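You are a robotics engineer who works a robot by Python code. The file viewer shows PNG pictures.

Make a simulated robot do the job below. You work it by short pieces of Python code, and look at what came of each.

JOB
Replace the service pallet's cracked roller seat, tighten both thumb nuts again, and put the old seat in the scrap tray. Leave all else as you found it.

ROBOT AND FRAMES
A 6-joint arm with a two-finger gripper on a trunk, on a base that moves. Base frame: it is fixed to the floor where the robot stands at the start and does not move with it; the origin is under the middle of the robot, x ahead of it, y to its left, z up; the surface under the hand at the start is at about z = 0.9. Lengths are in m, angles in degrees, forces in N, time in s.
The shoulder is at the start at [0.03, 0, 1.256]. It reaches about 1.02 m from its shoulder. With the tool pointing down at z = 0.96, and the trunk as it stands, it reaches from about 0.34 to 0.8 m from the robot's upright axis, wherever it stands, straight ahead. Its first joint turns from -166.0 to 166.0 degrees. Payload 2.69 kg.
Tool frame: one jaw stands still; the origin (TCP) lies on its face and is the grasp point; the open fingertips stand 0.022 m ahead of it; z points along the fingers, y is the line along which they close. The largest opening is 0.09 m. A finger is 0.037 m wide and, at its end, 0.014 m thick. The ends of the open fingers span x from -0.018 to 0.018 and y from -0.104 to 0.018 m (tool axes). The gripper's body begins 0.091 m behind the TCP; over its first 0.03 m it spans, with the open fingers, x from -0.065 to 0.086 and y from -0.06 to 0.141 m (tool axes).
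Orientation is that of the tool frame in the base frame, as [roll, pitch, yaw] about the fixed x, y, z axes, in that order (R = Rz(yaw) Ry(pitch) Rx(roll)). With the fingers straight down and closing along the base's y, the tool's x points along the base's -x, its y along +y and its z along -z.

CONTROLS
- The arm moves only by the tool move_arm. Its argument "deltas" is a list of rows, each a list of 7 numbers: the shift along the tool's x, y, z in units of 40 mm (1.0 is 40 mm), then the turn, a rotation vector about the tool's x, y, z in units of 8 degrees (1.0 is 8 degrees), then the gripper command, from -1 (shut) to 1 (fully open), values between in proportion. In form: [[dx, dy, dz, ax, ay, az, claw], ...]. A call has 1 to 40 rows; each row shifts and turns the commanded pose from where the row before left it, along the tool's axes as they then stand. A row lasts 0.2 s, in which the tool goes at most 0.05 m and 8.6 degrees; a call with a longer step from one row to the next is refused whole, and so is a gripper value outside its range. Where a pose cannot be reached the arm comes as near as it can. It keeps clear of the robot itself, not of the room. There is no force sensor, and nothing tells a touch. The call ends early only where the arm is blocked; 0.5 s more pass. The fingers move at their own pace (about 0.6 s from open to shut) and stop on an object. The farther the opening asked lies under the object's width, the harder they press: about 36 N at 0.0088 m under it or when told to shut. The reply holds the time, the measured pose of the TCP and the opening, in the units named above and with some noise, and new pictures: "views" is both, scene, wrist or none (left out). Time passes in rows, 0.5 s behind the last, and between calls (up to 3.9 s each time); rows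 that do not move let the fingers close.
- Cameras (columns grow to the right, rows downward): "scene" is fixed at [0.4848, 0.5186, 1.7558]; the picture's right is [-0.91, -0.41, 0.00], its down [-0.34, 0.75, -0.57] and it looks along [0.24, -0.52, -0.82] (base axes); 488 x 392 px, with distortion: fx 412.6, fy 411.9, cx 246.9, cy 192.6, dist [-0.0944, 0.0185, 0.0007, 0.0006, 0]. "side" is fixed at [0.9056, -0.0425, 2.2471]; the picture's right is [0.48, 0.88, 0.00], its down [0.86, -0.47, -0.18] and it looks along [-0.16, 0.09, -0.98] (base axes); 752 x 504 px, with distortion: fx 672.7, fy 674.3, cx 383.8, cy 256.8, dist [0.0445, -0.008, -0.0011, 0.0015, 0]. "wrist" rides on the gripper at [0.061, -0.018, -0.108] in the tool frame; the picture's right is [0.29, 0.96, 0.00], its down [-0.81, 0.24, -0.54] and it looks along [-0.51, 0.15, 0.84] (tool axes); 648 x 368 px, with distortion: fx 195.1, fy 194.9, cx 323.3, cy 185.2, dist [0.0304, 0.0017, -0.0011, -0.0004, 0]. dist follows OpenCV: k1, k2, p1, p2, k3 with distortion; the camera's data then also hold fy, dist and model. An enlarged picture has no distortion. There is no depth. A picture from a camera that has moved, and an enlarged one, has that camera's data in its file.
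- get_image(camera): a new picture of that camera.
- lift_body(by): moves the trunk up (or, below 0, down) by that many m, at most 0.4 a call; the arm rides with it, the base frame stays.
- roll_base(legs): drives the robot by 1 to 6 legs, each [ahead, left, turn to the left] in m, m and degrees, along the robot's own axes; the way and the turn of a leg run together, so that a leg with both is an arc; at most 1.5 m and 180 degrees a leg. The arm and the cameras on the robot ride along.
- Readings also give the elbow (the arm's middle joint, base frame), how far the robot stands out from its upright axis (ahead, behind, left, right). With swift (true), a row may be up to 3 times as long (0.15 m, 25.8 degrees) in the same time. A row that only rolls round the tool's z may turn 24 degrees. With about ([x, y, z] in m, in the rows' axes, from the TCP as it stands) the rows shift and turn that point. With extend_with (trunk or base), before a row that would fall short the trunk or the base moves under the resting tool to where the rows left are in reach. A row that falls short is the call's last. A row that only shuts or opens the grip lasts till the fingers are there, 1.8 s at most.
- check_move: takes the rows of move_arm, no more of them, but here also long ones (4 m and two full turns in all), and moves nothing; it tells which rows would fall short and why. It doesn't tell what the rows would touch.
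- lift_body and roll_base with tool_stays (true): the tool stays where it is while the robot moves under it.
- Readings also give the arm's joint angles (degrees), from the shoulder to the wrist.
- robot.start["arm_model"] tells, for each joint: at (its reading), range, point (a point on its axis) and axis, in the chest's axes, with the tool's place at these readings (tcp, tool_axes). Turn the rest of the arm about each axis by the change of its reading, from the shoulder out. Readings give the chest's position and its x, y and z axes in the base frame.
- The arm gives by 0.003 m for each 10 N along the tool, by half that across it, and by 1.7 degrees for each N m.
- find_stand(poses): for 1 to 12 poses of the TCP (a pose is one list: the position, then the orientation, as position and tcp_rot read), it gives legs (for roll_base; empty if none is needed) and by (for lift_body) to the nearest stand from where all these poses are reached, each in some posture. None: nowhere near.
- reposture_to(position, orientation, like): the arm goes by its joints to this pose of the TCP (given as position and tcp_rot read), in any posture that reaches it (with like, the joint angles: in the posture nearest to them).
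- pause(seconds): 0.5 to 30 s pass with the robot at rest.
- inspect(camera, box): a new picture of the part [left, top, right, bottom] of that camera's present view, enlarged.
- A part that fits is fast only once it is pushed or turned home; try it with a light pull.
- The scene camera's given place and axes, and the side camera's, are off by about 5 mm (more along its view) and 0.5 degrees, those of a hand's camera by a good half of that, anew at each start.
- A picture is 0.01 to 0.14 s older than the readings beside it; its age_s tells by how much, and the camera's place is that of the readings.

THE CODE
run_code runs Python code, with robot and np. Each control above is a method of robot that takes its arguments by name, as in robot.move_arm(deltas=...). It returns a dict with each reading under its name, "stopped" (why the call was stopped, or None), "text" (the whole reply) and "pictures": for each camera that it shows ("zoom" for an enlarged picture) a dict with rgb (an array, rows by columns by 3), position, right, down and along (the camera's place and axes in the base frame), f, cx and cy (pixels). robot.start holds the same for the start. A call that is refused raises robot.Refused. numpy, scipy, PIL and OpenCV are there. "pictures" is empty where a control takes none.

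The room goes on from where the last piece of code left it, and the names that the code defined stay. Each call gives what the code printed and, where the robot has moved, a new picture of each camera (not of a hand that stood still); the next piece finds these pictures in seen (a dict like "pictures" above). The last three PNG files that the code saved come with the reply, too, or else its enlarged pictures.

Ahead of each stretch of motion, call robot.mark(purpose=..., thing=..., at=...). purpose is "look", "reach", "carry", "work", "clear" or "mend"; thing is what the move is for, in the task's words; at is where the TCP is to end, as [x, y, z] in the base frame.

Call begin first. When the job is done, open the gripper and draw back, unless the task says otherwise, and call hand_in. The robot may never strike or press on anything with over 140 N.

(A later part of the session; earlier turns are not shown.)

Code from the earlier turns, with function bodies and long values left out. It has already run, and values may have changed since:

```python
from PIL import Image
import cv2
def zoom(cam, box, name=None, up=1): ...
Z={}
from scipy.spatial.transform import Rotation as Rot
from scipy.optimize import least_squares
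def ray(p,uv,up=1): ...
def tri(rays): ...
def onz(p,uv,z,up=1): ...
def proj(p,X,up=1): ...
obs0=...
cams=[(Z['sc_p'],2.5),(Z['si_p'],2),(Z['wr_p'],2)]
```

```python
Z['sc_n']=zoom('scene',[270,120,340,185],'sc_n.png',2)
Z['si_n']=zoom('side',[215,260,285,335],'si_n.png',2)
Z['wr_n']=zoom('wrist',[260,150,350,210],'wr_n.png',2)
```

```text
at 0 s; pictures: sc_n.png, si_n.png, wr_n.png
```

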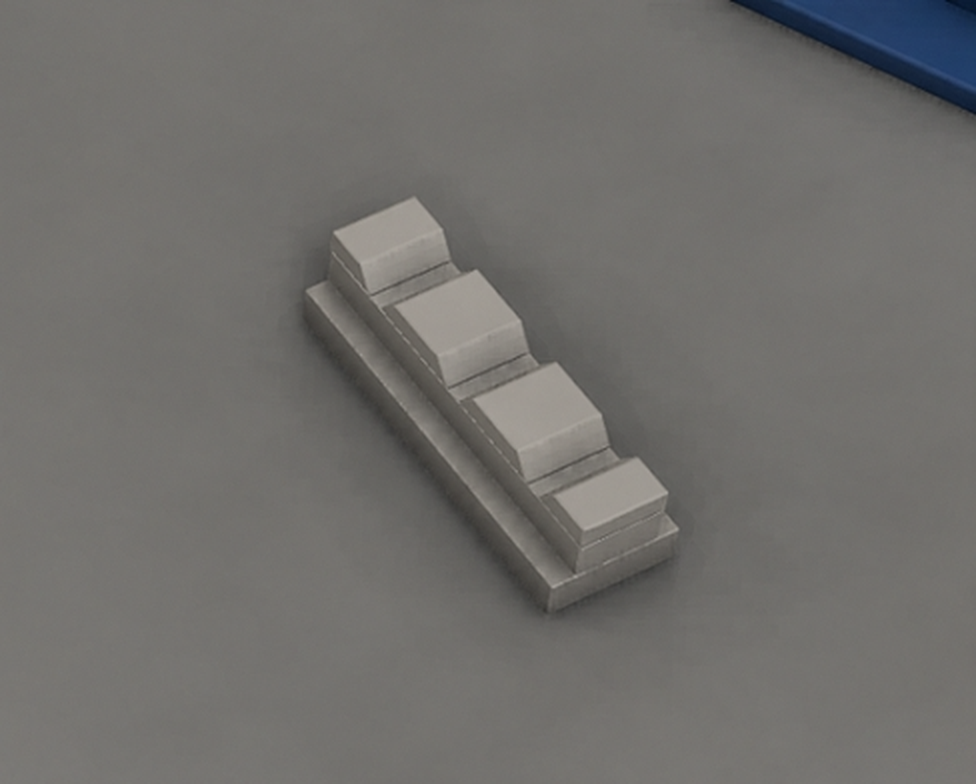

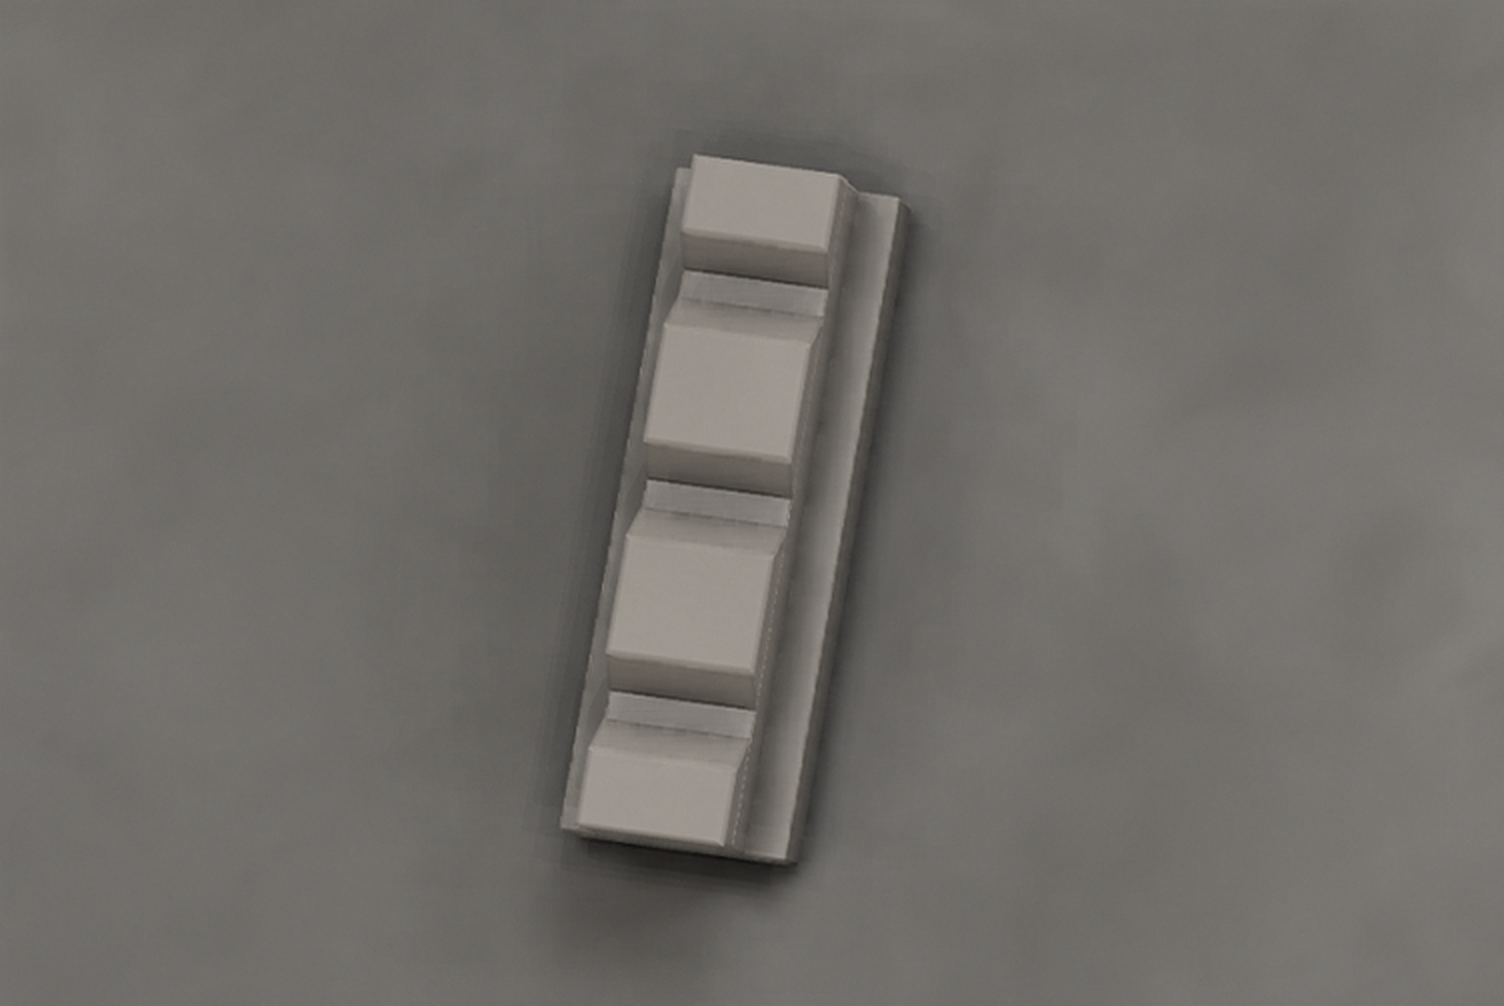

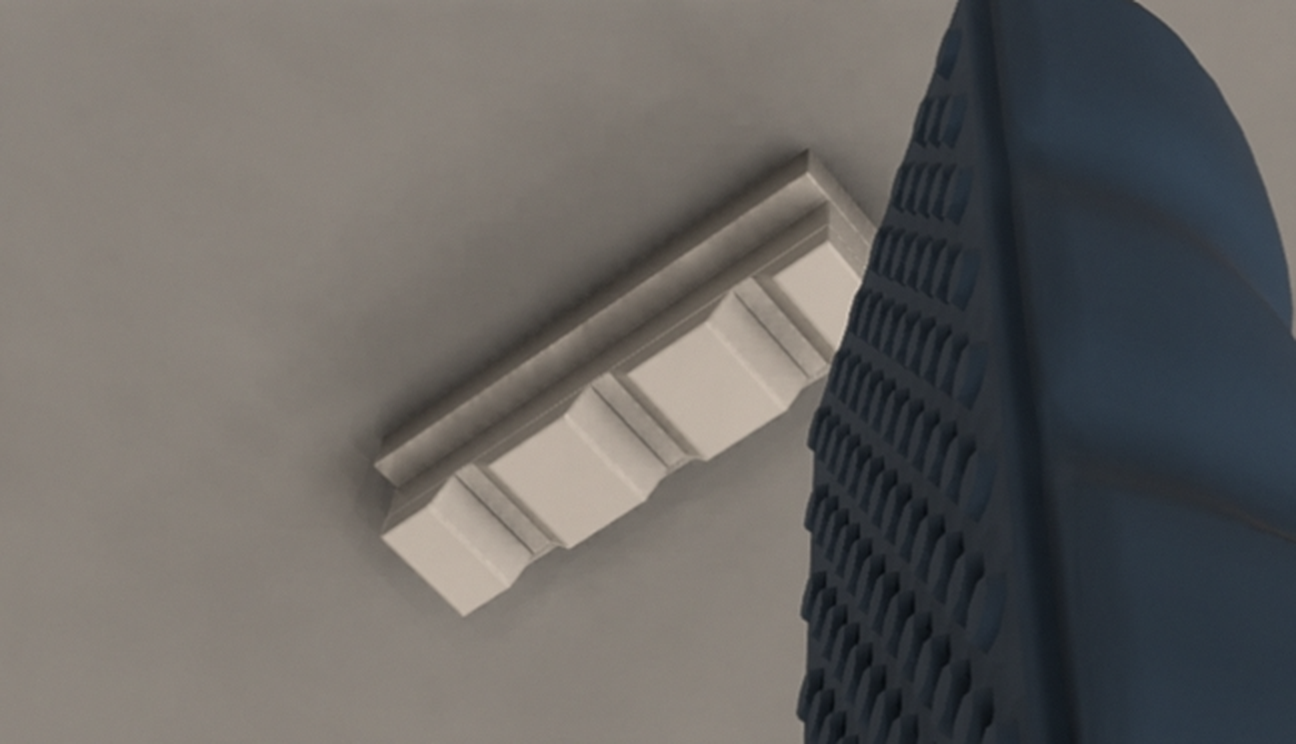

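```python
OBS=[]  # (picname, point, uv, up, sigma px in shown picture)
KIND={}
def add(pic,up,d,sig=1.5):
    for k,uv in d.items():
        if uv is not None: OBS.append((pic,k,uv,up,sig))
for i,(pic,up) in enumerate([('sc_p',2.5),('si_p',2),('wr_p',2)]):
    add(pic,up,{k:o[i] for k,o in obs0.items() if k not in('barA_far',)and not k.startswith('h_')},2)
    add(pic,up,{k:o[i] for k,o in obs0.items() if k.startswith('h_')},5)
add('sc_n',2,{'n_fr':(415,197),'n_fl':(333,233),'n_nr':(668,492),'n_nl':(583,529),'nf_nl':(552,588),'nf_nr':(679,529),'nf_fl':(306,291),'nb_nl':(550,612)})
add('si_n',2,{'n_fr':(579,825),'n_fl':(724,844),'n_nr':(694,155),'n_nl':(838,174),'nf_nl':(899,197),'nf_nr':(677,168),'nf_fl':(787,860),'nf_fr':(561,827),'nb_nl':(910,208)})
add('wr_n',2,{'n_fr':(382,537),'n_fl':(464,616),'n_nr':(828,242),'nf_nr':(808,173),'nf_fr':(373,464)})
add('sc_t',3,{'b1':(1373,347),'b2':(1302,440),'b3':(1139,366),'bc2':(1308,460),'bc3':(1117,376),'bk1':(1357,291),'bk2':(1307,357),'bk3':(1185,306),'bk4':(1241,243),
 't_fr':(652,553),'t_fl':(484,694),'t_br':(404,334),'t_mr':(587,457),'t_ml':(402,602),'bd_br':(459,797),'bd_tr':(76,237),'bd2':(877,275),'pal_farA':(492,873)})
add('si_t',2,{'b1':(92,294),'b2':(265,240),'b3':(315,434),'bc2':(282,220),'bc3':(342,449),'bk1':(94,301),'bk2':(215,267),'bk3':(252,411),'bk4':(131,448),
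 't_fr':(951,496),'t_fl':(1204,448),'t_br':(1006,885),'t_mr':(955,596),'t_ml':(1231,543),'bd_br':(1267,405),'bd_tr':(1428,741),'bd2':(443,746),'pal_farA':(1322,238)})
add('wr_t',2,{'b1':(288,112),'b2':(554,239),'b3':(485,470),'bc2':(594,223),'bc3':(508,494),'bk1':(254,205),'bk2':(452,293),'bk3':(406,475),'bk4':(222,400)})
def kind(n): return {'sc':'scene','si':'side','wr':'wrist'}[n[:2]]
def camM(p): 
    M=np.array([p['right'],p['down'],p['along']]).T
    U,_,Vt=np.linalg.svd(M); return U@Vt
CAL={k:np.zeros(6) for k in('scene','side','wrist')}
PCAL={}
def corr(p,k,c=None,extra=None):
    c=CAL[k] if c is None else c
    M=camM(p); pos=p['position']+M@c[:3]; M2=M@Rot.from_rotvec(c[3:]).as_matrix()
    if extra is not None:
        pos=pos+extra[:3]; M2=Rot.from_rotvec(extra[3:]).as_matrix()@M2
    q=dict(p); q.update(position=pos,right=M2[:,0],down=M2[:,1],along=M2[:,2]); return q
PT={}
GRP={}   # wrist picture -> pose group
def C(n): return corr(Z[n],kind(n),None,PCAL.get(GRP.get(n,'g0')) if kind(n)=='wrist' else None)
LEVEL=[['nutA','nutB'],['oA','iA','oB','iB','w_oA','w_iA','w_oB','w_iB'],['n_fr','n_fl','n_nr','n_nl'],['b1','b2','b3'],['bk1','bk2','bk3','bk4'],['lab1','lab2','pal_farA']]
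EXTRA=[]
def BA(verbose=True):
    global PT
    cnt={}
    for o in OBS: cnt.setdefault(o[1],[]).append(o)
    names=[k for k,v in cnt.items() if len(v)>=2]
    X0=np.array([PT[k] if k in PT else tri([ray(C(o[0]),o[2],o[3]) for o in cnt[k]])[0] for k in names])
    idx={k:i for i,k in enumerate(names)}
    pics=sorted({o[0] for o in OBS})
    grps=sorted({GRP.get(n,'g0') for n in pics if kind(n)=='wrist'})
    by={n:[o for o in OBS if o[0]==n and o[1] in idx] for n in pics}
    ng=len(grps)
    def res(x,detail=False):
        cal={k:x[6*i:6*i+6] for i,k in enumerate(('scene','side','wrist'))}
        ex={g:x[18+6*i:24+6*i] for i,g in enumerate(grps)}
        X=x[18+6*ng:].reshape(-1,3); out=[];det=[]
        for n in pics:
            os=by[n]
            if not os: continue
            q=corr(Z[n],kind(n),cal[kind(n)],ex[GRP.get(n,'g0')] if kind(n)=='wrist' else None)
            uv=proj(q,X[[idx[o[1]] for o in os]],os[0][3])
            e=(uv-np.array([o[2] for o in os]))
            out.append((e/np.array([o[4] for o in os])[:,None]).ravel())
            det+= [(n,o[1],ee,o[4]) for o,ee in zip(os,e)]
        if detail: return det
        for k,(sp,sr) in (('scene',(.004,.4)),('side',(.004,.4)),('wrist',(.002,.22))):
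            out.append(cal[k][:3]/np.array([sp,sp,sp*1.6]));out.append(cal[k][3:]/np.radians(sr))
        for g in grps: out.append(ex[g][:3]/.0003);out.append(ex[g][3:]/np.radians(.08))
        for L in LEVEL:
            zz=np.array([X[idx[k],2] for k in L if k in idx]); out.append((zz-zz.mean())/.0003)
        for f in EXTRA: out.append(np.atleast_1d(f(lambda k:X[idx[k]],cal)))
        return np.concatenate(out)
    x0=np.concatenate([CAL['scene'],CAL['side'],CAL['wrist']]+[PCAL.get(g,np.zeros(6)) for g in grps]+[X0.ravel()])
    s=least_squares(res,x0,loss='soft_l1',f_scale=2,x_scale=1e-3)
    for i,k in enumerate(('scene','side','wrist')): CAL[k]=s.x[6*i:6*i+6]
    for i,g in enumerate(grps): PCAL[g]=s.x[18+6*i:24+6*i]
    X=s.x[18+6*ng:].reshape(-1,3); PT={k:X[idx[k]] for k in names}
    cov=np.linalg.pinv(s.jac.T@s.jac); sd=np.sqrt(np.diag(cov))
    if verbose:
        print('cost',s.cost,len(s.fun))
        for i,k in enumerate(CAL): print(k,CAL[k][:3]*1000,np.degrees(CAL[k][3:]),'sd',sd[6*i:6*i+3]*1000)
        for d in res(s.x,True):
            if np.abs(d[2]).max()>2.5*d[3]: print('  outlier',d)
        print('sd nutA',sd[18+6*ng:].reshape(-1,3)[idx['nutA']]*1000)
BA()
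for k,v in PT.items(): print(k,v)
```

```text
cost 56.54059745166895 292
scene [ 4.6677  3.7361 -0.9572] [ 0.2034 -0.0363  0.316 ] sd [3.2019 3.0486 3.8777]
side [-1.5219  3.2209 -0.8821] [-0.0477  0.0123  0.4324] sd [3.1024 3.5732 4.7904]
wrist [0.1907 0.9803 0.1482] [ 0.004   0.0562 -0.0521] sd [1.8732 1.9954 2.6808]
  outlier ('wr_p', 'oA', array([ 8.3162, 12.2798]), 2)
sd nutA [2.6941 2.4588 3.2717]
nutA [0.6976 0.1099 0.9948]
nutB [0.7238 0.2437 0.9947]
oA [0.6669 0.1346 0.9796]
iA [0.6883 0.1302 0.9803]
oB [0.6863 0.2325 0.9803]
iB [0.7076 0.2284 0.9804]
fl_oA [0.661  0.136  0.9646]
fl_oB [0.6802 0.2336 0.9641]
lab1 [0.6265 0.1631 0.9553]
lab2 [0.6421 0.1599 0.9553]
barA_near [0.6831 0.0989 0.9701]
barB_far [0.7385 0.2545 0.9699]
w_oA [0.7354 0.1211 0.9803]
w_iA [0.714  0.1253 0.9803]
w_oB [0.7547 0.2191 0.9801]
w_iB [0.7334 0.2234 0.9803]
h_nA [0.7022 0.1589 1.0065]
h_nB [0.7094 0.1965 1.006 ]
h_fA [0.7117 0.1573 1.0062]
h_fB [0.7191 0.195  1.0056]
n_fr [ 0.6673 -0.2421  0.9289]
n_fl [ 0.6801 -0.2247  0.929 ]
n_nr [ 0.5873 -0.1827  0.929 ]
n_nl [ 0.6003 -0.1654  0.929 ]
nf_nl [ 0.6038 -0.1606  0.9122]
nf_nr [ 0.5839 -0.1874  0.9128]
nf_fl [ 0.6838 -0.2201  0.9124]
nb_nl [ 0.6039 -0.1608  0.9034]
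nf_fr [ 0.6635 -0.247   0.9128]
b1 [ 0.5271 -0.43    0.9131]
b2 [ 0.5429 -0.3496  0.9131]
b3 [ 0.6346 -0.3679  0.913 ]
bc2 [ 0.5362 -0.3395  0.9086]
bc3 [ 0.6452 -0.3614  0.9075]
bk1 [ 0.5426 -0.4191  0.9531]
bk2 [ 0.5533 -0.3649  0.9529]
bk3 [ 0.6196 -0.3777  0.9528]
bk4 [ 0.6083 -0.4325  0.953 ]
t_fr [ 0.8024 -0.1249  0.9406]
t_fl [ 0.8374 -0.0167  0.9404]
t_br [ 0.9608 -0.1793  0.9734]
t_mr [ 0.8434 -0.1418  0.9722]
t_ml [ 0.8807 -0.0269  0.9728]
bd_br [0.8333 0.0194 0.909 ]
bd_tr [ 0.982  -0.0013  1.1675]
bd2 [ 0.7874 -0.3788  0.9108]
pal_farA [0.7829 0.0755 0.9552]
at 0 s; pictures: none, as the robot has not moved
```

```python
def undist(cam,uv):
    K={'scene':(412.6,411.9,246.9,192.6,[-0.0944,0.0185,0.0007,0.0006,0]),'side':(672.7,674.3,383.8,256.8,[0.0445,-0.008,-0.0011,0.0015,0]),'wrist':(195.1,194.9,323.3,185.2,[0.0304,0.0017,-0.0011,-0.0004,0])}[cam]
    n=cv2.undistortPoints(np.array([[uv]],float),np.array([[K[0],0,K[2]],[0,K[1],K[3]],[0,0,1]]),np.array(K[4]))[0,0]
    return n
def full_onz(cam,uv,z):
    p=corr(robot.start['pictures'][cam],cam); n=undist(cam,uv); d=p['along']+n[0]*p['right']+n[1]*p['down']
    return p['position']+d*(z-p['position'][2])/d[2]
print('edge',[full_onz('side',uv,.9035) for uv in [(0,290),(260,210),(555,120)]])
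print('board',full_onz('side',(588,257),.909),full_onz('side',(677,315),1.1675))
q=C('si_p')
vA=[(282,482),(322,496),(349,528),(357,570),(342,612),(308,641),(265,650),(224,636),(196,603),(188,561),(203,521),(238,491)]
vB=[(1081,226),(1124,233),(1157,260),(1172,313)]
for uv in vA:
    d=onz(q,uv,PT['nutA'][2],2)-PT['nutA']; print(round(np.hypot(d[0],d[1])*1000,1),round(np.degrees(np.arctan2(d[1],d[0]))%30,1),end=' | ')
print()
rs=[robot.get_image(camera='wrist') for i in range(8)]
print(rs[0]['text']); print(rs[0].keys())
for r in rs: print(r.get('position'),r.get('tcp_rot'),r['pictures']['wrist']['position'],r['pictures']['wrist']['along'],r.get('time_s'))
print(robot.find_stand(poses=[[0.89,-0.09,0.935,180,0,72],[0.724,0.257,1.008,180,0,180],[0.63,-0.2,0.935,180,0,180]]))
# enlarged nut outlines
ims=[]
for n,up in (('si_p',2),('sc_p',2.5)):
    for k in('nutA','nutB'):
        c=proj(C(n),PT[k])[0]; a=Z[n]['rgb']; 
        M=np.array([[1/7,0,c[0]-50],[0,1/7,c[1]-50]]); ims.append(cv2.warpAffine(a,M,(700,700),flags=cv2.INTER_CUBIC|cv2.WARP_INVERSE_MAP))
Image.fromarray(np.vstack([np.hstack(ims[:2]),np.hstack(ims[2:])])).save('nuts.png')
```

```text
edge [array([ 0.3783, -0.6284,  0.9035]), array([ 0.4813, -0.102 ,  0.9035]), array([0.6095, 0.5282, 0.9035])]
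board [0.8905 0.4319 0.909 ] [1.0412 0.4122 1.1675]
13.8 24.6 | 13.9 26.6 | 13.6 28.5 | 13.3 28.9 | 13.1 27.4 | 13.1 25.8 | 13.4 25.5 | 13.6 26.1 | 13.5 26.5 | 13.4 26.9 | 13.3 27.0 | 13.5 24.9 | 
taken
dict_keys(['stopped', 'text', 'taken', 'pictures'])
None None [ 0.4055 -0.2305  1.2833] [ 0.513   0.1555 -0.8441] None
None None [ 0.4055 -0.2305  1.2833] [ 0.513   0.1555 -0.8441] None
None None [ 0.4055 -0.2305  1.2833] [ 0.513   0.1555 -0.8441] None
None None [ 0.4055 -0.2305  1.2833] [ 0.513   0.1555 -0.8441] None
None None [ 0.4055 -0.2305  1.2833] [ 0.513   0.1555 -0.8441] None
None None [ 0.4055 -0.2305  1.2833] [ 0.513   0.1555 -0.8441] None
None None [ 0.4055 -0.2305  1.2833] [ 0.513   0.1555 -0.8441] None
None None [ 0.4055 -0.2305  1.2833] [ 0.513   0.1555 -0.8441] None
{'stopped': None, 'text': 'legs: [[0.225, -0.075, 0.0]]\nby: 0.0', 'legs': [[0.225, -0.075, 0.0]], 'by': 0.0, 'pictures': {}}
at 0 s; pictures: scene, wrist, side, nuts.png
```

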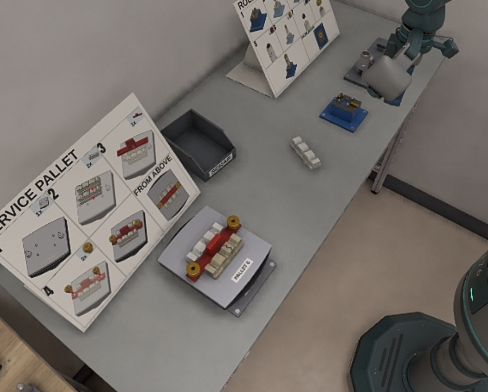

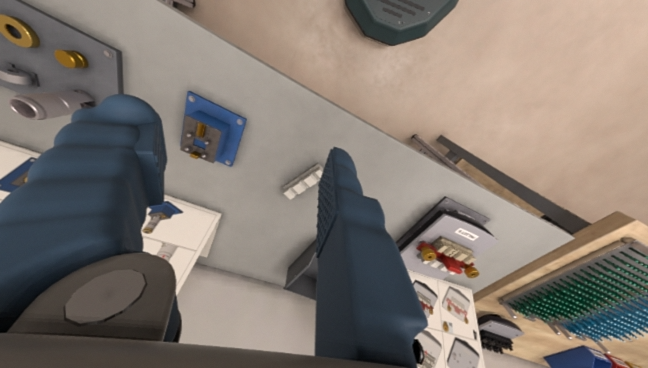

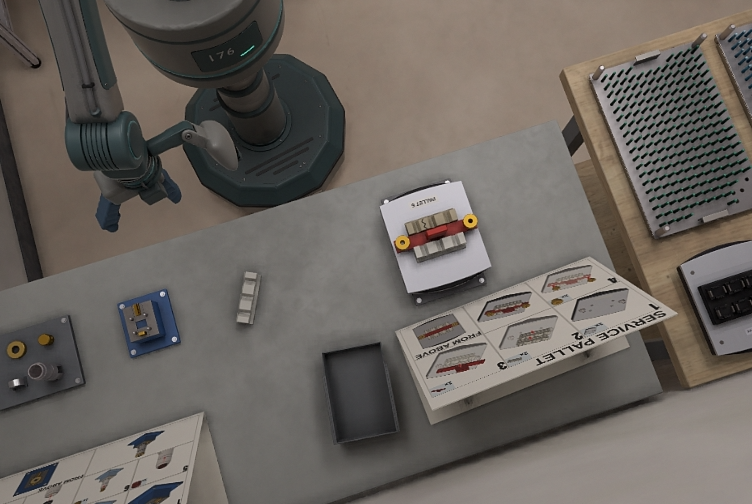

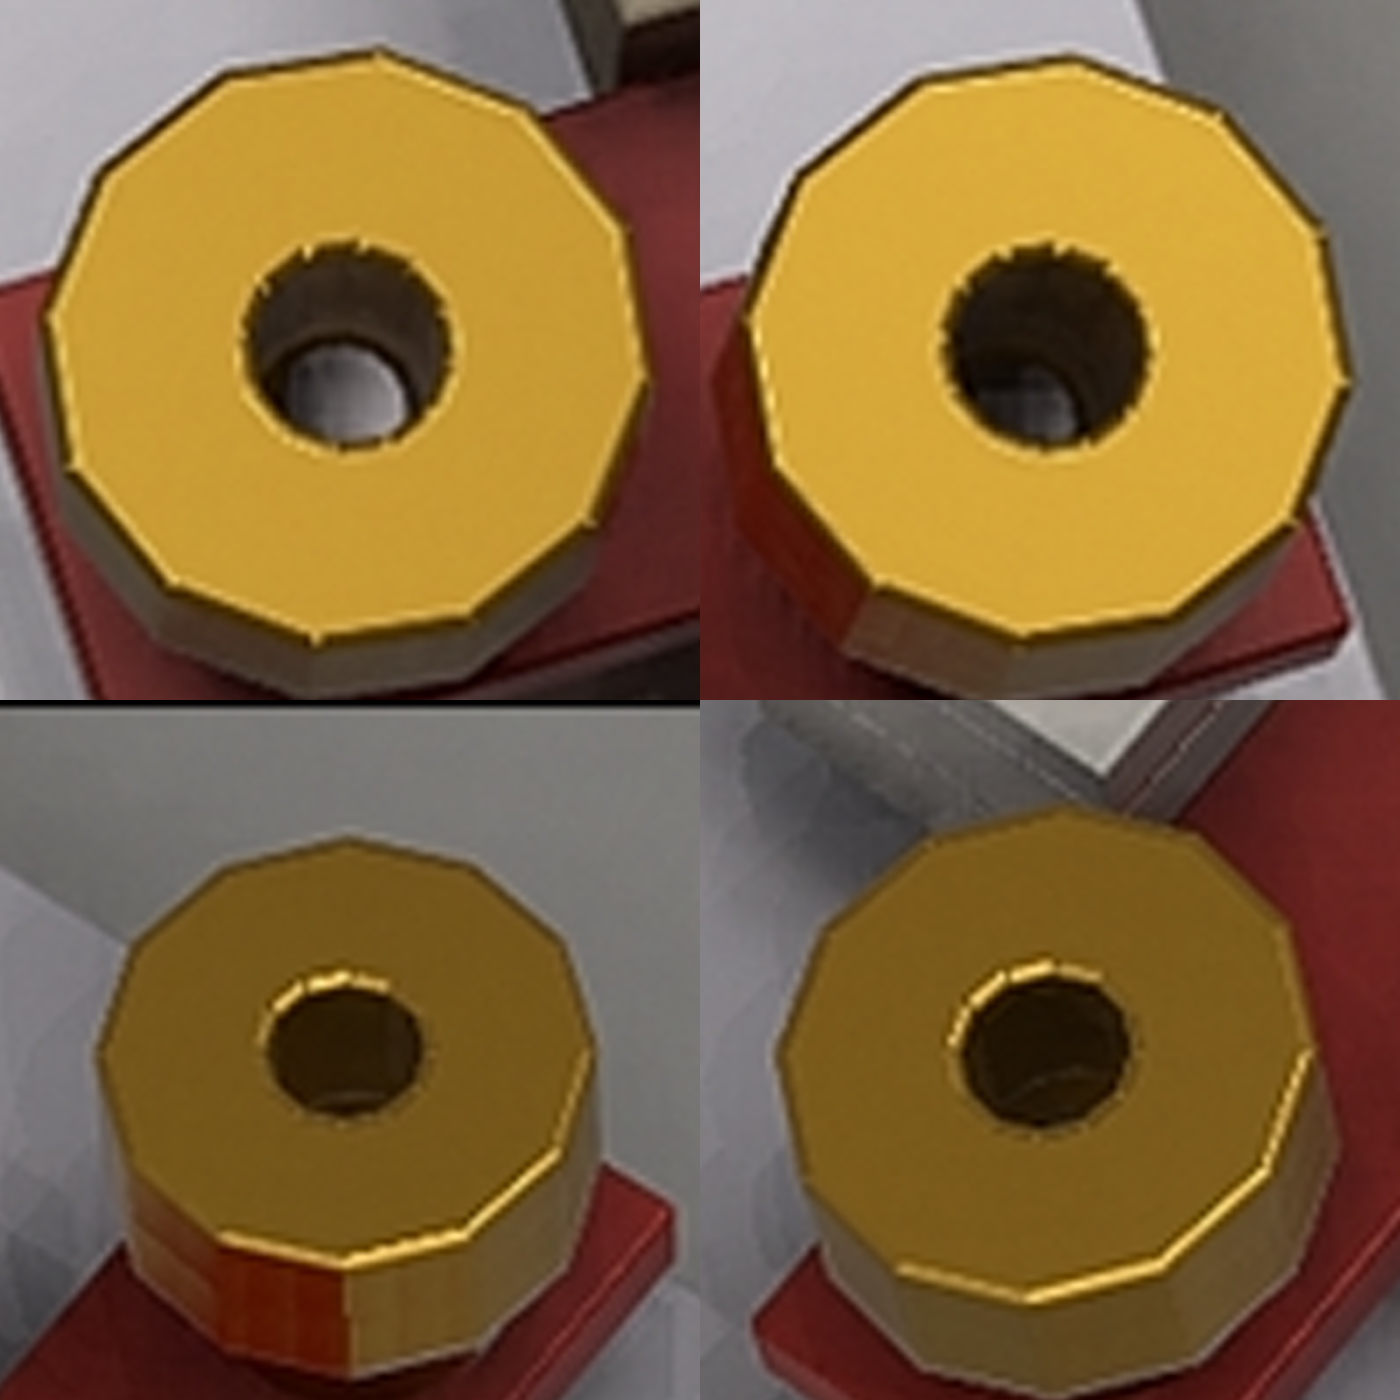

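```python
def Rrpy(rpy): return Rot.from_euler('xyz',rpy,degrees=True).as_matrix()
def Ryaw(y): return Rrpy([180,0,y])
s=robot.start; p0=np.array(s['position']); R0=Rrpy(s['tcp_rot'])
w=Z['wr_all']; CAMT=dict(position=R0.T@(w['position']-p0),right=R0.T@w['right'],down=R0.T@w['down'],along=R0.T@w['along'])
print(CAMT)
def toolcam(p,cal=True):
    q=dict(p); q.update(CAMT); return corr(q,'wrist') if cal else q
def onplane(q,uv,ax,val,up=1):
    o,d=ray(q,uv,up); return o+d*(val-o[ax])/d[ax]
q=toolcam(w)
print('fixed outer');
for uv in [(697,305),(712,335),(716,360),(727,395),(756,402),(772,440),(775,465),(800,510),(857,655)]:
    print(uv,onplane(q,uv,0,.018,2),onplane(q,uv,0,.012,2))
print('fixed face on y=0')
for uv in [(668,295),(661,300),(676,430),(637,520),(634,400),(634,470),(632,700)]:
    print(uv,onplane(q,uv,1,0,2))
print('moving face on y=-.09')
for uv in [(310,228),(327,300),(322,400),(305,308),(293,415)]:
    print(uv,onplane(q,uv,1,-.09,2))
print('moving outer')
for uv in [(250,192),(210,205),(155,235),(125,280),(80,340),(20,420)]:
    print(uv,onplane(q,uv,0,.018,2),onplane(q,uv,0,.012,2))
a=cv2.resize(w['rgb'],None,fx=2,fy=2,interpolation=cv2.INTER_CUBIC); a=(255*(a/255.)**.6).astype(np.uint8)
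def box(a,q,lo,hi,col,up=2):
    import itertools
    V=np.array(list(itertools.product(*zip(lo,hi))))
    uv=proj(q,V,up)
    for i in range(8):
        for j in range(i):
            if bin(i^j).count('1')==1: cv2.line(a,tuple(np.round(uv[i]).astype(int)),tuple(np.round(uv[j]).astype(int)),col,1,cv2.LINE_AA)
box(a,q,(-.018,0,0),(.018,.018,.022),(255,0,0)); box(a,q,(-.018,-.104,0),(.018,-.09,.022),(255,0,0))
Image.fromarray(a).save('fing.png')
```

```text
{'position': array([ 0.061 , -0.0185, -0.1066]), 'right': array([0.2852, 0.9585, 0.0001]), 'down': array([-0.8085,  0.2406, -0.5371]), 'along': array([-0.5147,  0.1531,  0.8435])}
fixed outer
(697, 305) [0.018  0.0107 0.0085] [0.012  0.0148 0.0249]
(712, 335) [ 0.018   0.0129 -0.0104] [0.012  0.0173 0.0034]
(716, 360) [ 0.018   0.0119 -0.024 ] [ 0.012   0.0162 -0.0121]
(727, 395) [ 0.018   0.0121 -0.0382] [ 0.012   0.0164 -0.0284]
(756, 402) [ 0.018   0.0188 -0.0381] [ 0.012   0.024  -0.0283]
(772, 440) [ 0.018   0.0191 -0.0499] [ 0.012   0.0244 -0.0417]
(775, 465) [ 0.018   0.0177 -0.0567] [ 0.012   0.0228 -0.0495]
(800, 510) [ 0.018   0.0192 -0.0658] [ 0.012   0.0245 -0.0599]
(857, 655) [ 0.018   0.0193 -0.0856] [ 0.012   0.0246 -0.0826]
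fixed face on y=0
(668, 295) [0.0212 0.     0.001 ]
(661, 300) [0.0157 0.     0.0104]
(676, 430) [ 0.0178  0.     -0.0532]
(637, 520) [-0.0068  0.     -0.0535]
(634, 400) [-0.0137  0.     -0.0031]
(634, 470) [-0.0107  0.     -0.0361]
(632, 700) [-0.0073  0.     -0.0835]
moving face on y=-.09
(310, 228) [ 0.0147 -0.09   -0.0047]
(327, 300) [-0.0059 -0.09   -0.0021]
(322, 400) [-0.0356 -0.09   -0.0097]
(305, 308) [-0.0047 -0.09   -0.0104]
(293, 415) [-0.0325 -0.09   -0.0207]
moving outer
(250, 192) [ 0.018  -0.1052 -0.0011] [ 0.012  -0.1176  0.014 ]
(210, 205) [ 0.018  -0.103  -0.0144] [ 0.012  -0.1151 -0.0012]
(155, 235) [ 0.018  -0.0968 -0.0329] [ 0.012  -0.108  -0.0224]
(125, 280) [ 0.018  -0.0869 -0.0483] [ 0.012  -0.0967 -0.04  ]
(80, 340) [ 0.018  -0.0781 -0.0628] [ 0.012  -0.0866 -0.0565]
(20, 420) [ 0.018  -0.0703 -0.0756] [ 0.012  -0.0778 -0.0711]
at 0 s; pictures: fing.png
```

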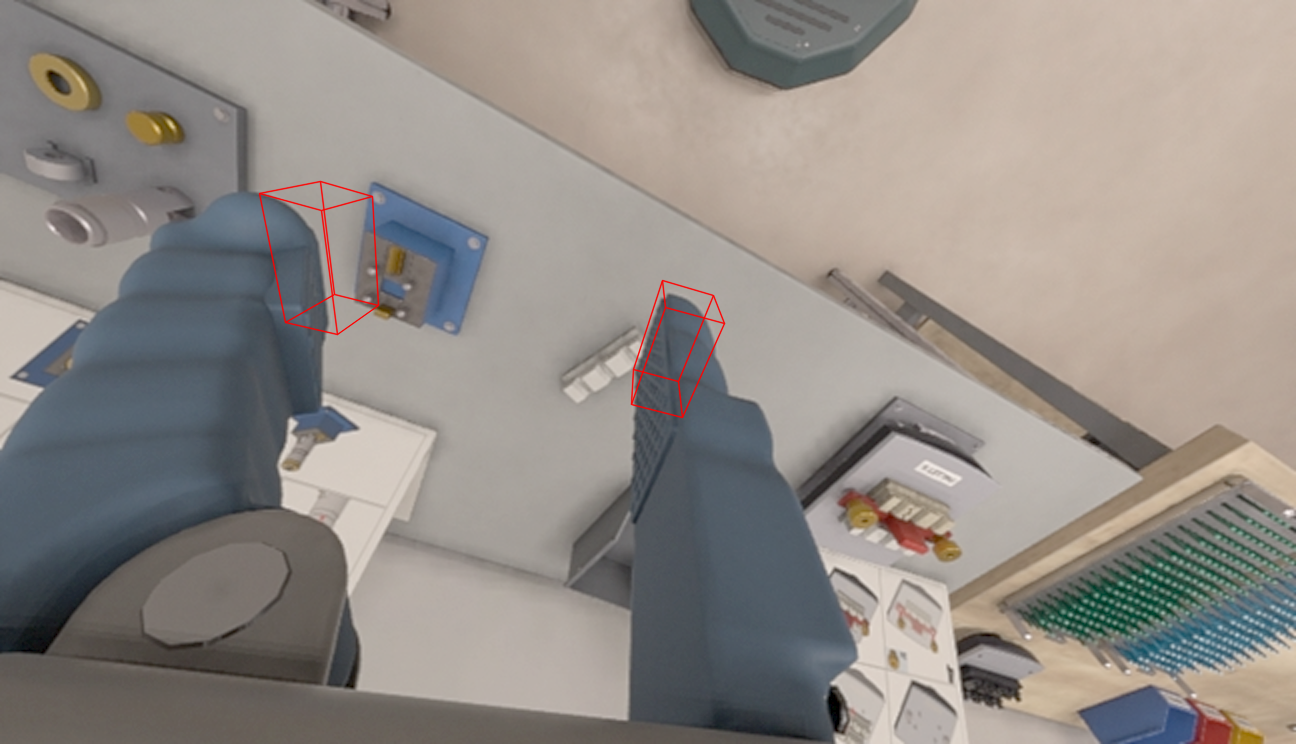

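```python
LOG=[]
class St: pass
S=St()
def yaw_of(R,near):
    y=np.degrees(np.arctan2(R[1,0],R[0,0])); return y+360*np.round((near-y)/360)
def rep(r,tag=''):
    S.r=r; LOG.append((tag,{k:v for k,v in r.items() if k!='pictures'},S.p.copy() if hasattr(S,'p') else None,getattr(S,'yaw',None)))
    p=np.array(r['position']); R=Rrpy(r['tcp_rot'])
    msg=f"{tag} t={r['time_s']} pos={p} rot={r['tcp_rot']} gap={r['finger_gap']} j={r['joint angles']} stopped={r['stopped']}"
    if hasattr(S,'p'): msg+=f"\n    meas-cmd mm={(p-S.p)*1000} tool={(S.R.T@(p-S.p))*1000} drot={np.degrees(Rot.from_matrix(S.R.T@R).as_rotvec())}"
    print(msg)
def g2c(g): return float(np.clip(2*g/.09-1,-1,1))
def rows_for(poses,p=None,R=None):
    p=S.p if p is None else p; R=S.R if R is None else R; rows=[]
    for P,Q,g in poses:
        rows.append([*(R.T@(P-p)/.04),*(np.degrees(Rot.from_matrix(R.T@Q).as_rotvec())/8),g2c(g)]); p,R=P,Q
    return [[float(x) for x in r] for r in rows]
def send(poses,yaw,tag='',views='none',**kw):
    rows=rows_for(poses)
    r=robot.move_arm(deltas=rows,views=views,**kw)
    S.p,S.R,S.g=poses[-1][0].copy(),poses[-1][1].copy(),poses[-1][2]; S.yaw=yaw
    rep(r,tag); 
    if r['stopped']: print(r['text'])
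    return r
def ease(t,a=.25,b=.25):
    # trapezoid speed profile
    t=np.asarray(t,float); v=1/(1-a/2-b/2)
    s=np.where(t<a,v*t*t/(2*max(a,1e-9)),np.where(t>1-b,1-v*(1-t)**2/(2*max(b,1e-9)),v*(t-a/2)))
    return s
def bez(P,s):
    P=np.array(P,float)
    while len(P)>1: P=P[:-1]*(1-s)+P[1:]*s
    return P[0]
def path(ctrl,yaw1,g1=None,n=None,yr=(0,1),gr=(0,1),a=.25,b=.3,vmax=.04,wmax=8.4,p0=None,yaw0=None,g0=None):
    p0=S.p if p0 is None else p0; yaw0=S.yaw if yaw0 is None else yaw0; g0=S.g if g0 is None else g0
    g1=g0 if g1 is None else g1
    P=[p0]+[np.array(c,float) for c in ctrl]
    for n_ in ([n] if n else range(2,80)):
        t=np.arange(n_+1)/n_; s=ease(t,a,b)
        pts=np.array([bez(P,x) for x in s])
        ys=yaw0+(yaw1-yaw0)*ease(np.clip((t-yr[0])/(yr[1]-yr[0]),0,1),.15,.15)
        if np.linalg.norm(np.diff(pts,axis=0),axis=1).max()<=vmax and np.abs(np.diff(ys)).max()<=wmax: break
    gs=g0+(g1-g0)*np.clip((t-gr[0])/(gr[1]-gr[0]),0,1)
    return [(pts[i],Ryaw(ys[i]),gs[i]) for i in range(1,n_+1)]
def tcp_for(c,yaw,half,z):
    # TCP so that point c lies 'half' in front of the fixed jaw's face
    p=np.array([c[0],c[1],z])+Ryaw(yaw)[:,1]*half; p[2]=z; return p
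robot.mark(purpose='reach',thing='thumb nut',at=tcp_for(PT['nutA'],41,.013,1.006).tolist())
r=robot.roll_base(legs=[[0.13,0,0]])
rep(r,'roll'); print(r['text'])
S.p=np.array(r['position']); S.R=Rrpy(r['tcp_rot']); S.yaw=yaw_of(S.R,180); S.g=.09
```

```text
roll t=1.9 pos=[ 0.5989 -0.2124  1.1754] rot=[179.9, -0.1, -179.9] gap=0.09 j=[26.0, 19.2, 0.0, 111.0, 0.1, 49.9, -26.0] stopped=None
time_s: 1.9
position: [0.5989, -0.2124, 1.1754]
tcp_rot: [179.9, -0.1, -179.9]
finger_gap: 0.09
joint angles: [26.0, 19.2, 0.0, 111.0, 0.1, 49.9, -26.0]
elbow: [0.3137, -0.0745, 1.628]
trunk travel left (down, up): [-0.325, 0.215]
robot x, y, heading: [0.1334, -0.0007, -0.1]
stands out: [0.545, 0.27, 0.27, 0.319]
chest position: [0.1353, -0.0004, 1.2568]
chest axes: [[1.0, 0.0, -0.0023], [0.0, 1.0, 0.001], [0.0023, -0.001, 1.0]]
at 2 s; pictures: scene, wrist, side
```

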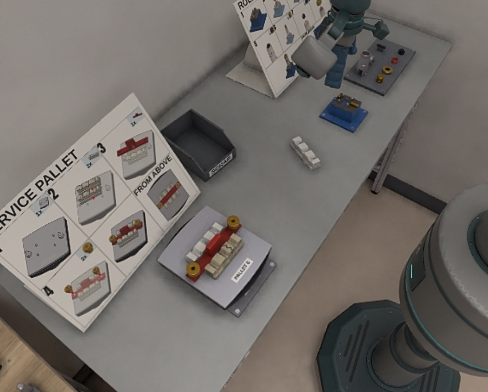

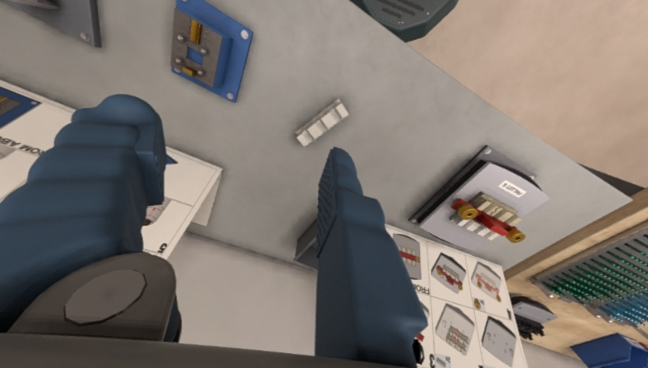

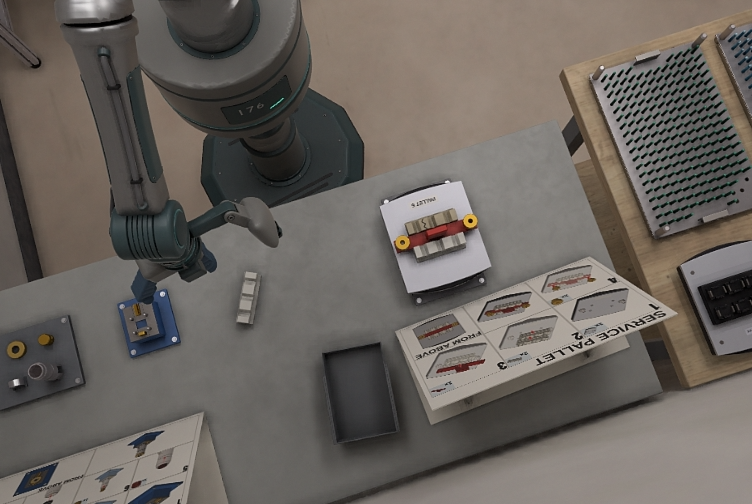

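```python
Z['wr_p1']=zoom('wrist',[430,170,550,250],'wr_p1.png',2); GRP['wr_p1']='g1'
Z['wr_n1']=zoom('wrist',[270,90,378,152],'wr_n1.png',2); GRP['wr_n1']='g1'
Z['wr_t1']=zoom('wrist',[120,0,300,105],'wr_t1.png',2); GRP['wr_t1']='g1'
for n in('wr_p1','wr_n1'): print({a:(v if a!='rgb' else v.shape) for a,v in Z[n].items()})
print({a:(v if a!='rgb' else v.shape) for a,v in seen['wrist'].items()})
print({a:(v if a!='rgb' else v.shape) for a,v in robot.start['pictures']['wrist'].items()})
for n in('wr_p1','wr_n1','wr_t1'):
    q=corr(Z[n],'wrist'); h,w_=Z[n]['rgb'].shape[:2]
    print(n,{k:tuple(np.round(proj(q,v,2)[0]).astype(int).tolist()) for k,v in PT.items() if 0<proj(q,v)[0][0]<w_ and 0<proj(q,v)[0][1]<h})
```

```text
{'position': array([ 0.5376, -0.2301,  1.2828]), 'right': array([-0.2886,  0.9574,  0.0034]), 'down': array([0.8096, 0.2421, 0.5346]), 'along': array([ 0.511 ,  0.157 , -0.8451]), 'f': 915.5, 'cx': -435.3, 'cy': 70.6, 'age_s': 0.072, 'rgb': (372, 648, 3)}
{'position': array([ 0.5376, -0.2301,  1.2828]), 'right': array([-0.2886,  0.9574,  0.0034]), 'down': array([0.8096, 0.2421, 0.5346]), 'along': array([ 0.511 ,  0.157 , -0.8451]), 'f': 1174.8, 'cx': 319.7, 'cy': 569.9, 'age_s': 0.072, 'rgb': (372, 648, 3)}
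{'position': array([ 0.5376, -0.2301,  1.2828]), 'right': array([-0.2886,  0.9574,  0.0034]), 'down': array([0.8096, 0.2421, 0.5346]), 'along': array([ 0.511 ,  0.157 , -0.8451]), 'f': 195.1, 'cx': 323.3, 'cy': 185.2, 'fy': 194.9, 'dist': array([ 0.0304,  0.0017, -0.0011, -0.0004,  0.    ]), 'model': 'radial', 'age_s': 0.072, 'rgb': (368, 648, 3)}
{'position': array([ 0.4055, -0.2305,  1.2833]), 'right': array([-0.2869,  0.958 ,  0.0021]), 'down': array([0.809 , 0.2411, 0.5361]), 'along': array([ 0.513 ,  0.1555, -0.8441]), 'f': 195.1, 'cx': 323.3, 'cy': 185.2, 'fy': 194.9, 'dist': array([ 0.0304,  0.0017, -0.0011, -0.0004,  0.    ]), 'model': 'radial', 'age_s': 0.083, 'rgb': (368, 648, 3)}
wr_p1 {'nutA': (473, 418), 'nutB': (894, 633), 'oA': (626, 287), 'iA': (540, 362), 'oB': (933, 459), 'iB': (844, 523), 'fl_oA': (602, 225), 'fl_oB': (898, 392), 'lab1': (794, 101), 'lab2': (727, 157), 'barA_near': (402, 280), 'barB_far': (799, 605), 'w_oA': (363, 510), 'w_iA': (441, 444), 'w_oB': (660, 653), 'w_iB': (742, 596), 'h_nA': (693, 524), 'h_nB': (812, 583), 'h_fA': (653, 553), 'h_fB': (771, 612), 'pal_farA': (24, 535)}
wr_n1 {'n_fr': (313, 570), 'n_fl': (402, 677), 'n_nr': (849, 161), 'n_nl': (931, 289), 'nf_nl': (940, 296), 'nf_nr': (817, 106), 'nf_fl': (433, 668), 'nb_nl': (933, 283), 'nf_fr': (299, 506)}
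wr_t1 {'b2': (878, 237), 'b3': (767, 665), 'bc2': (936, 219), 'bc3': (801, 714), 'bk1': (405, 71), 'bk2': (720, 252), 'bk3': (647, 605), 'bk4': (361, 457)}
at 2 s; pictures: wr_p1.png, wr_n1.png, wr_t1.png
```

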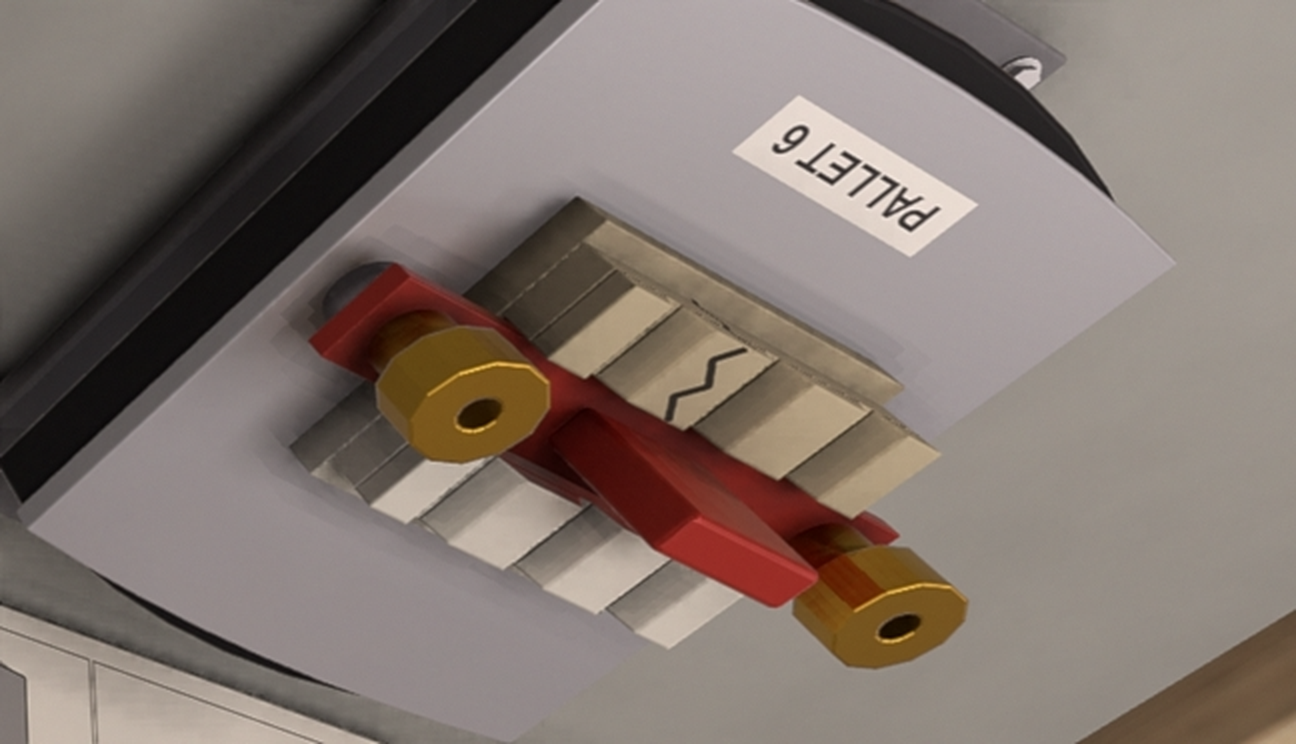

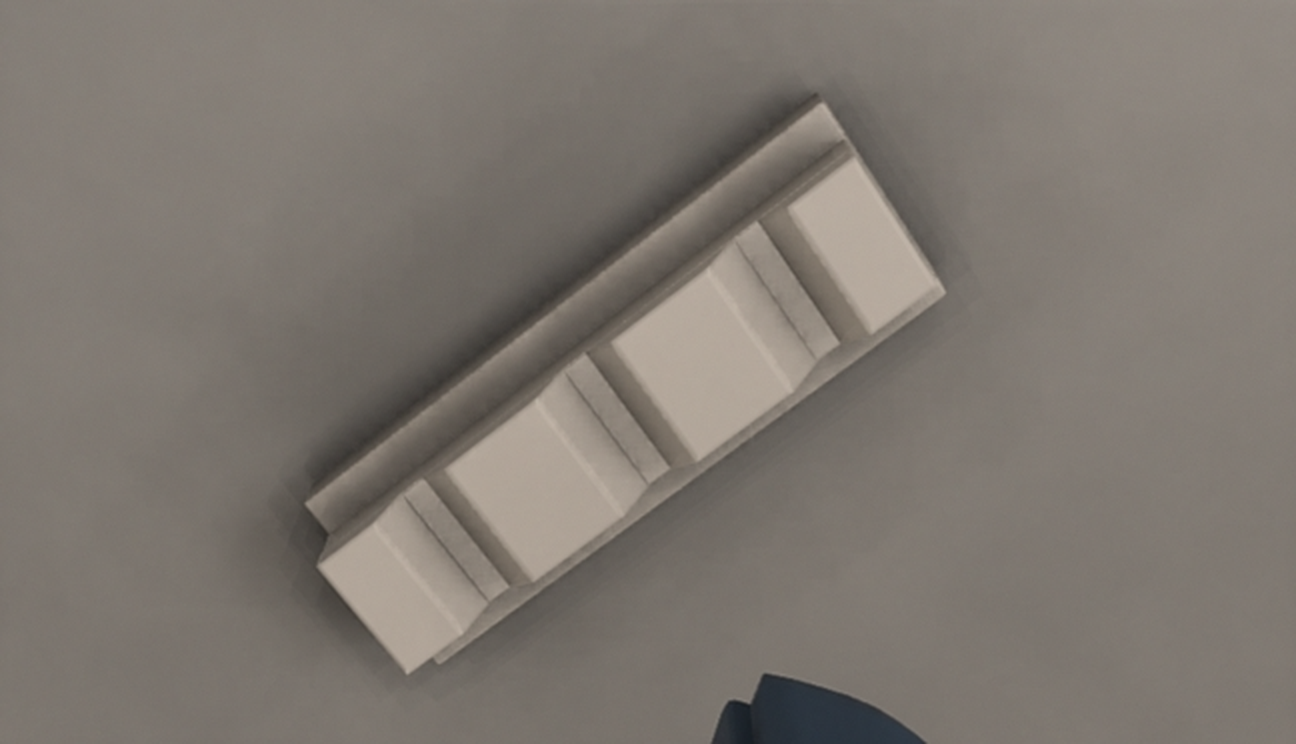

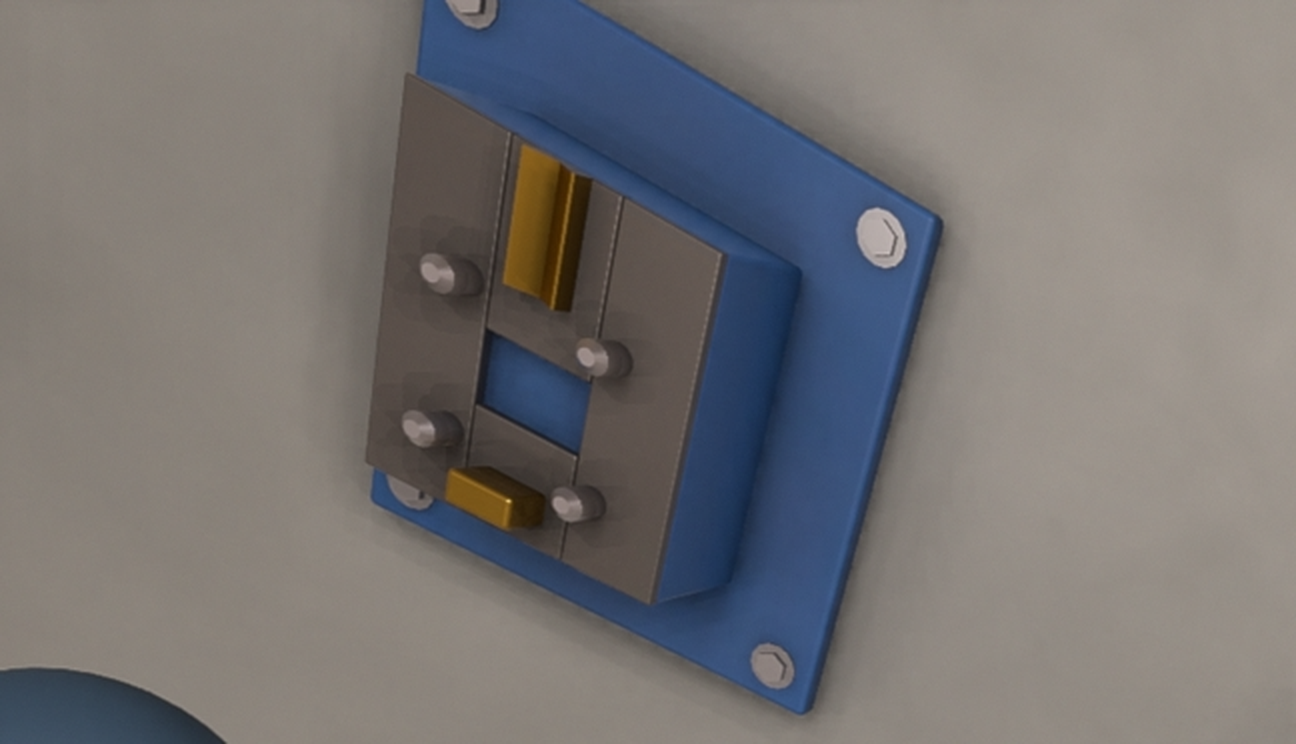

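```python
OBS[:]=[o for o in OBS if not(o[0]=='wr_p' and o[1]=='oA')]
add('wr_p1',2,{'nutA':(478,413),'nutB':(899,626),'oA':(636,282),'iA':(547,357),'oB':(941,454),'iB':(851,518),'fl_oA':(608,221),'fl_oB':(904,386),'lab1':(799,95),'lab2':(732,152),'lab3':(978,205),'lab4':(913,257),'barA_near':(410,275),'w_oA':(369,505),'w_oB':(668,648),'pal_farA':(28,529),'pal_nearB':(1176,263)},2)
add('wr_p',2,{'lab3':(941,212),'lab4':(888,252),'pal_nearB':(1131,255)},2)
add('sc_p',2.5,{'lab4':(822,934)},2)
add('wr_n1',2,{'n_fr':(317,567),'n_fl':(407,674),'n_nr':(856,158),'n_nl':(938,285),'nf_nl':(945,292),'nf_nr':(823,102),'nf_fl':(439,664),'nf_fr':(304,503)})
add('wr_t1',2,{'b2':(879,237),'b3':(769,665),'bk1':(407,72),'bk2':(723,254),'bk3':(650,603),'bk4':(365,461)})
LEVEL[-1]+=['lab3','lab4','pal_nearB']
BA()
for k in('nutA','nutB','oA','iB','lab1','n_fr','nb_nl'): print(k,PT[k])
S.p=np.array([0.5987,-0.2122,1.1752]); S.R=Rrpy([179.93,-0.07,-179.93]); S.yaw=180.07
hov=tcp_for(PT['nutA'],41,.018,1.055)
ps=path([[0.66,-0.02,1.175],[hov[0],hov[1],1.13],hov],41,.037,yr=(0,.95),gr=(.2,.7))
print(len(ps)); print(robot.check_move(deltas=rows_for(ps))['text'])
r=send(ps,41,'hoverA')
```

```text
cost 47.237726504125504 369
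scene [ 5.4796  4.1155 -1.3916] [ 0.1879 -0.1063  0.2245] sd [3.0248 2.8105 3.4062]
side [-0.8587  2.291  -1.1867] [-0.0692  0.0125  0.31  ] sd [2.9111 3.2594 4.0007]
wrist [-0.11    1.0712  0.4527] [-0.0736  0.088  -0.0877] sd [1.8341 1.9494 2.6564]
sd nutA [2.4377 2.2109 2.9115]
nutA [0.6974 0.1107 0.9946]
nutB [0.7234 0.2445 0.9945]
oA [0.6665 0.1356 0.9802]
iB [0.7072 0.2292 0.9805]
lab1 [0.6262 0.1637 0.955 ]
n_fr [ 0.6678 -0.2416  0.9287]
nb_nl [ 0.6043 -0.1603  0.9032]
21
every row is in reach
hoverA t=7.1 pos=[0.708  0.0968 1.0571] rot=[179.9, -0.3, 41.0] gap=0.0363 j=[-10.2, 37.1, 0.0, 102.3, 0.1, 40.2, 149.2] stopped=None
    meas-cmd mm=[-1.2428 -0.2873  2.1   ] tool=[-1.1264 -0.5985 -2.1   ] drot=[-0.1     0.3     0.0003]
at 7 s; pictures: scene, wrist, side
```

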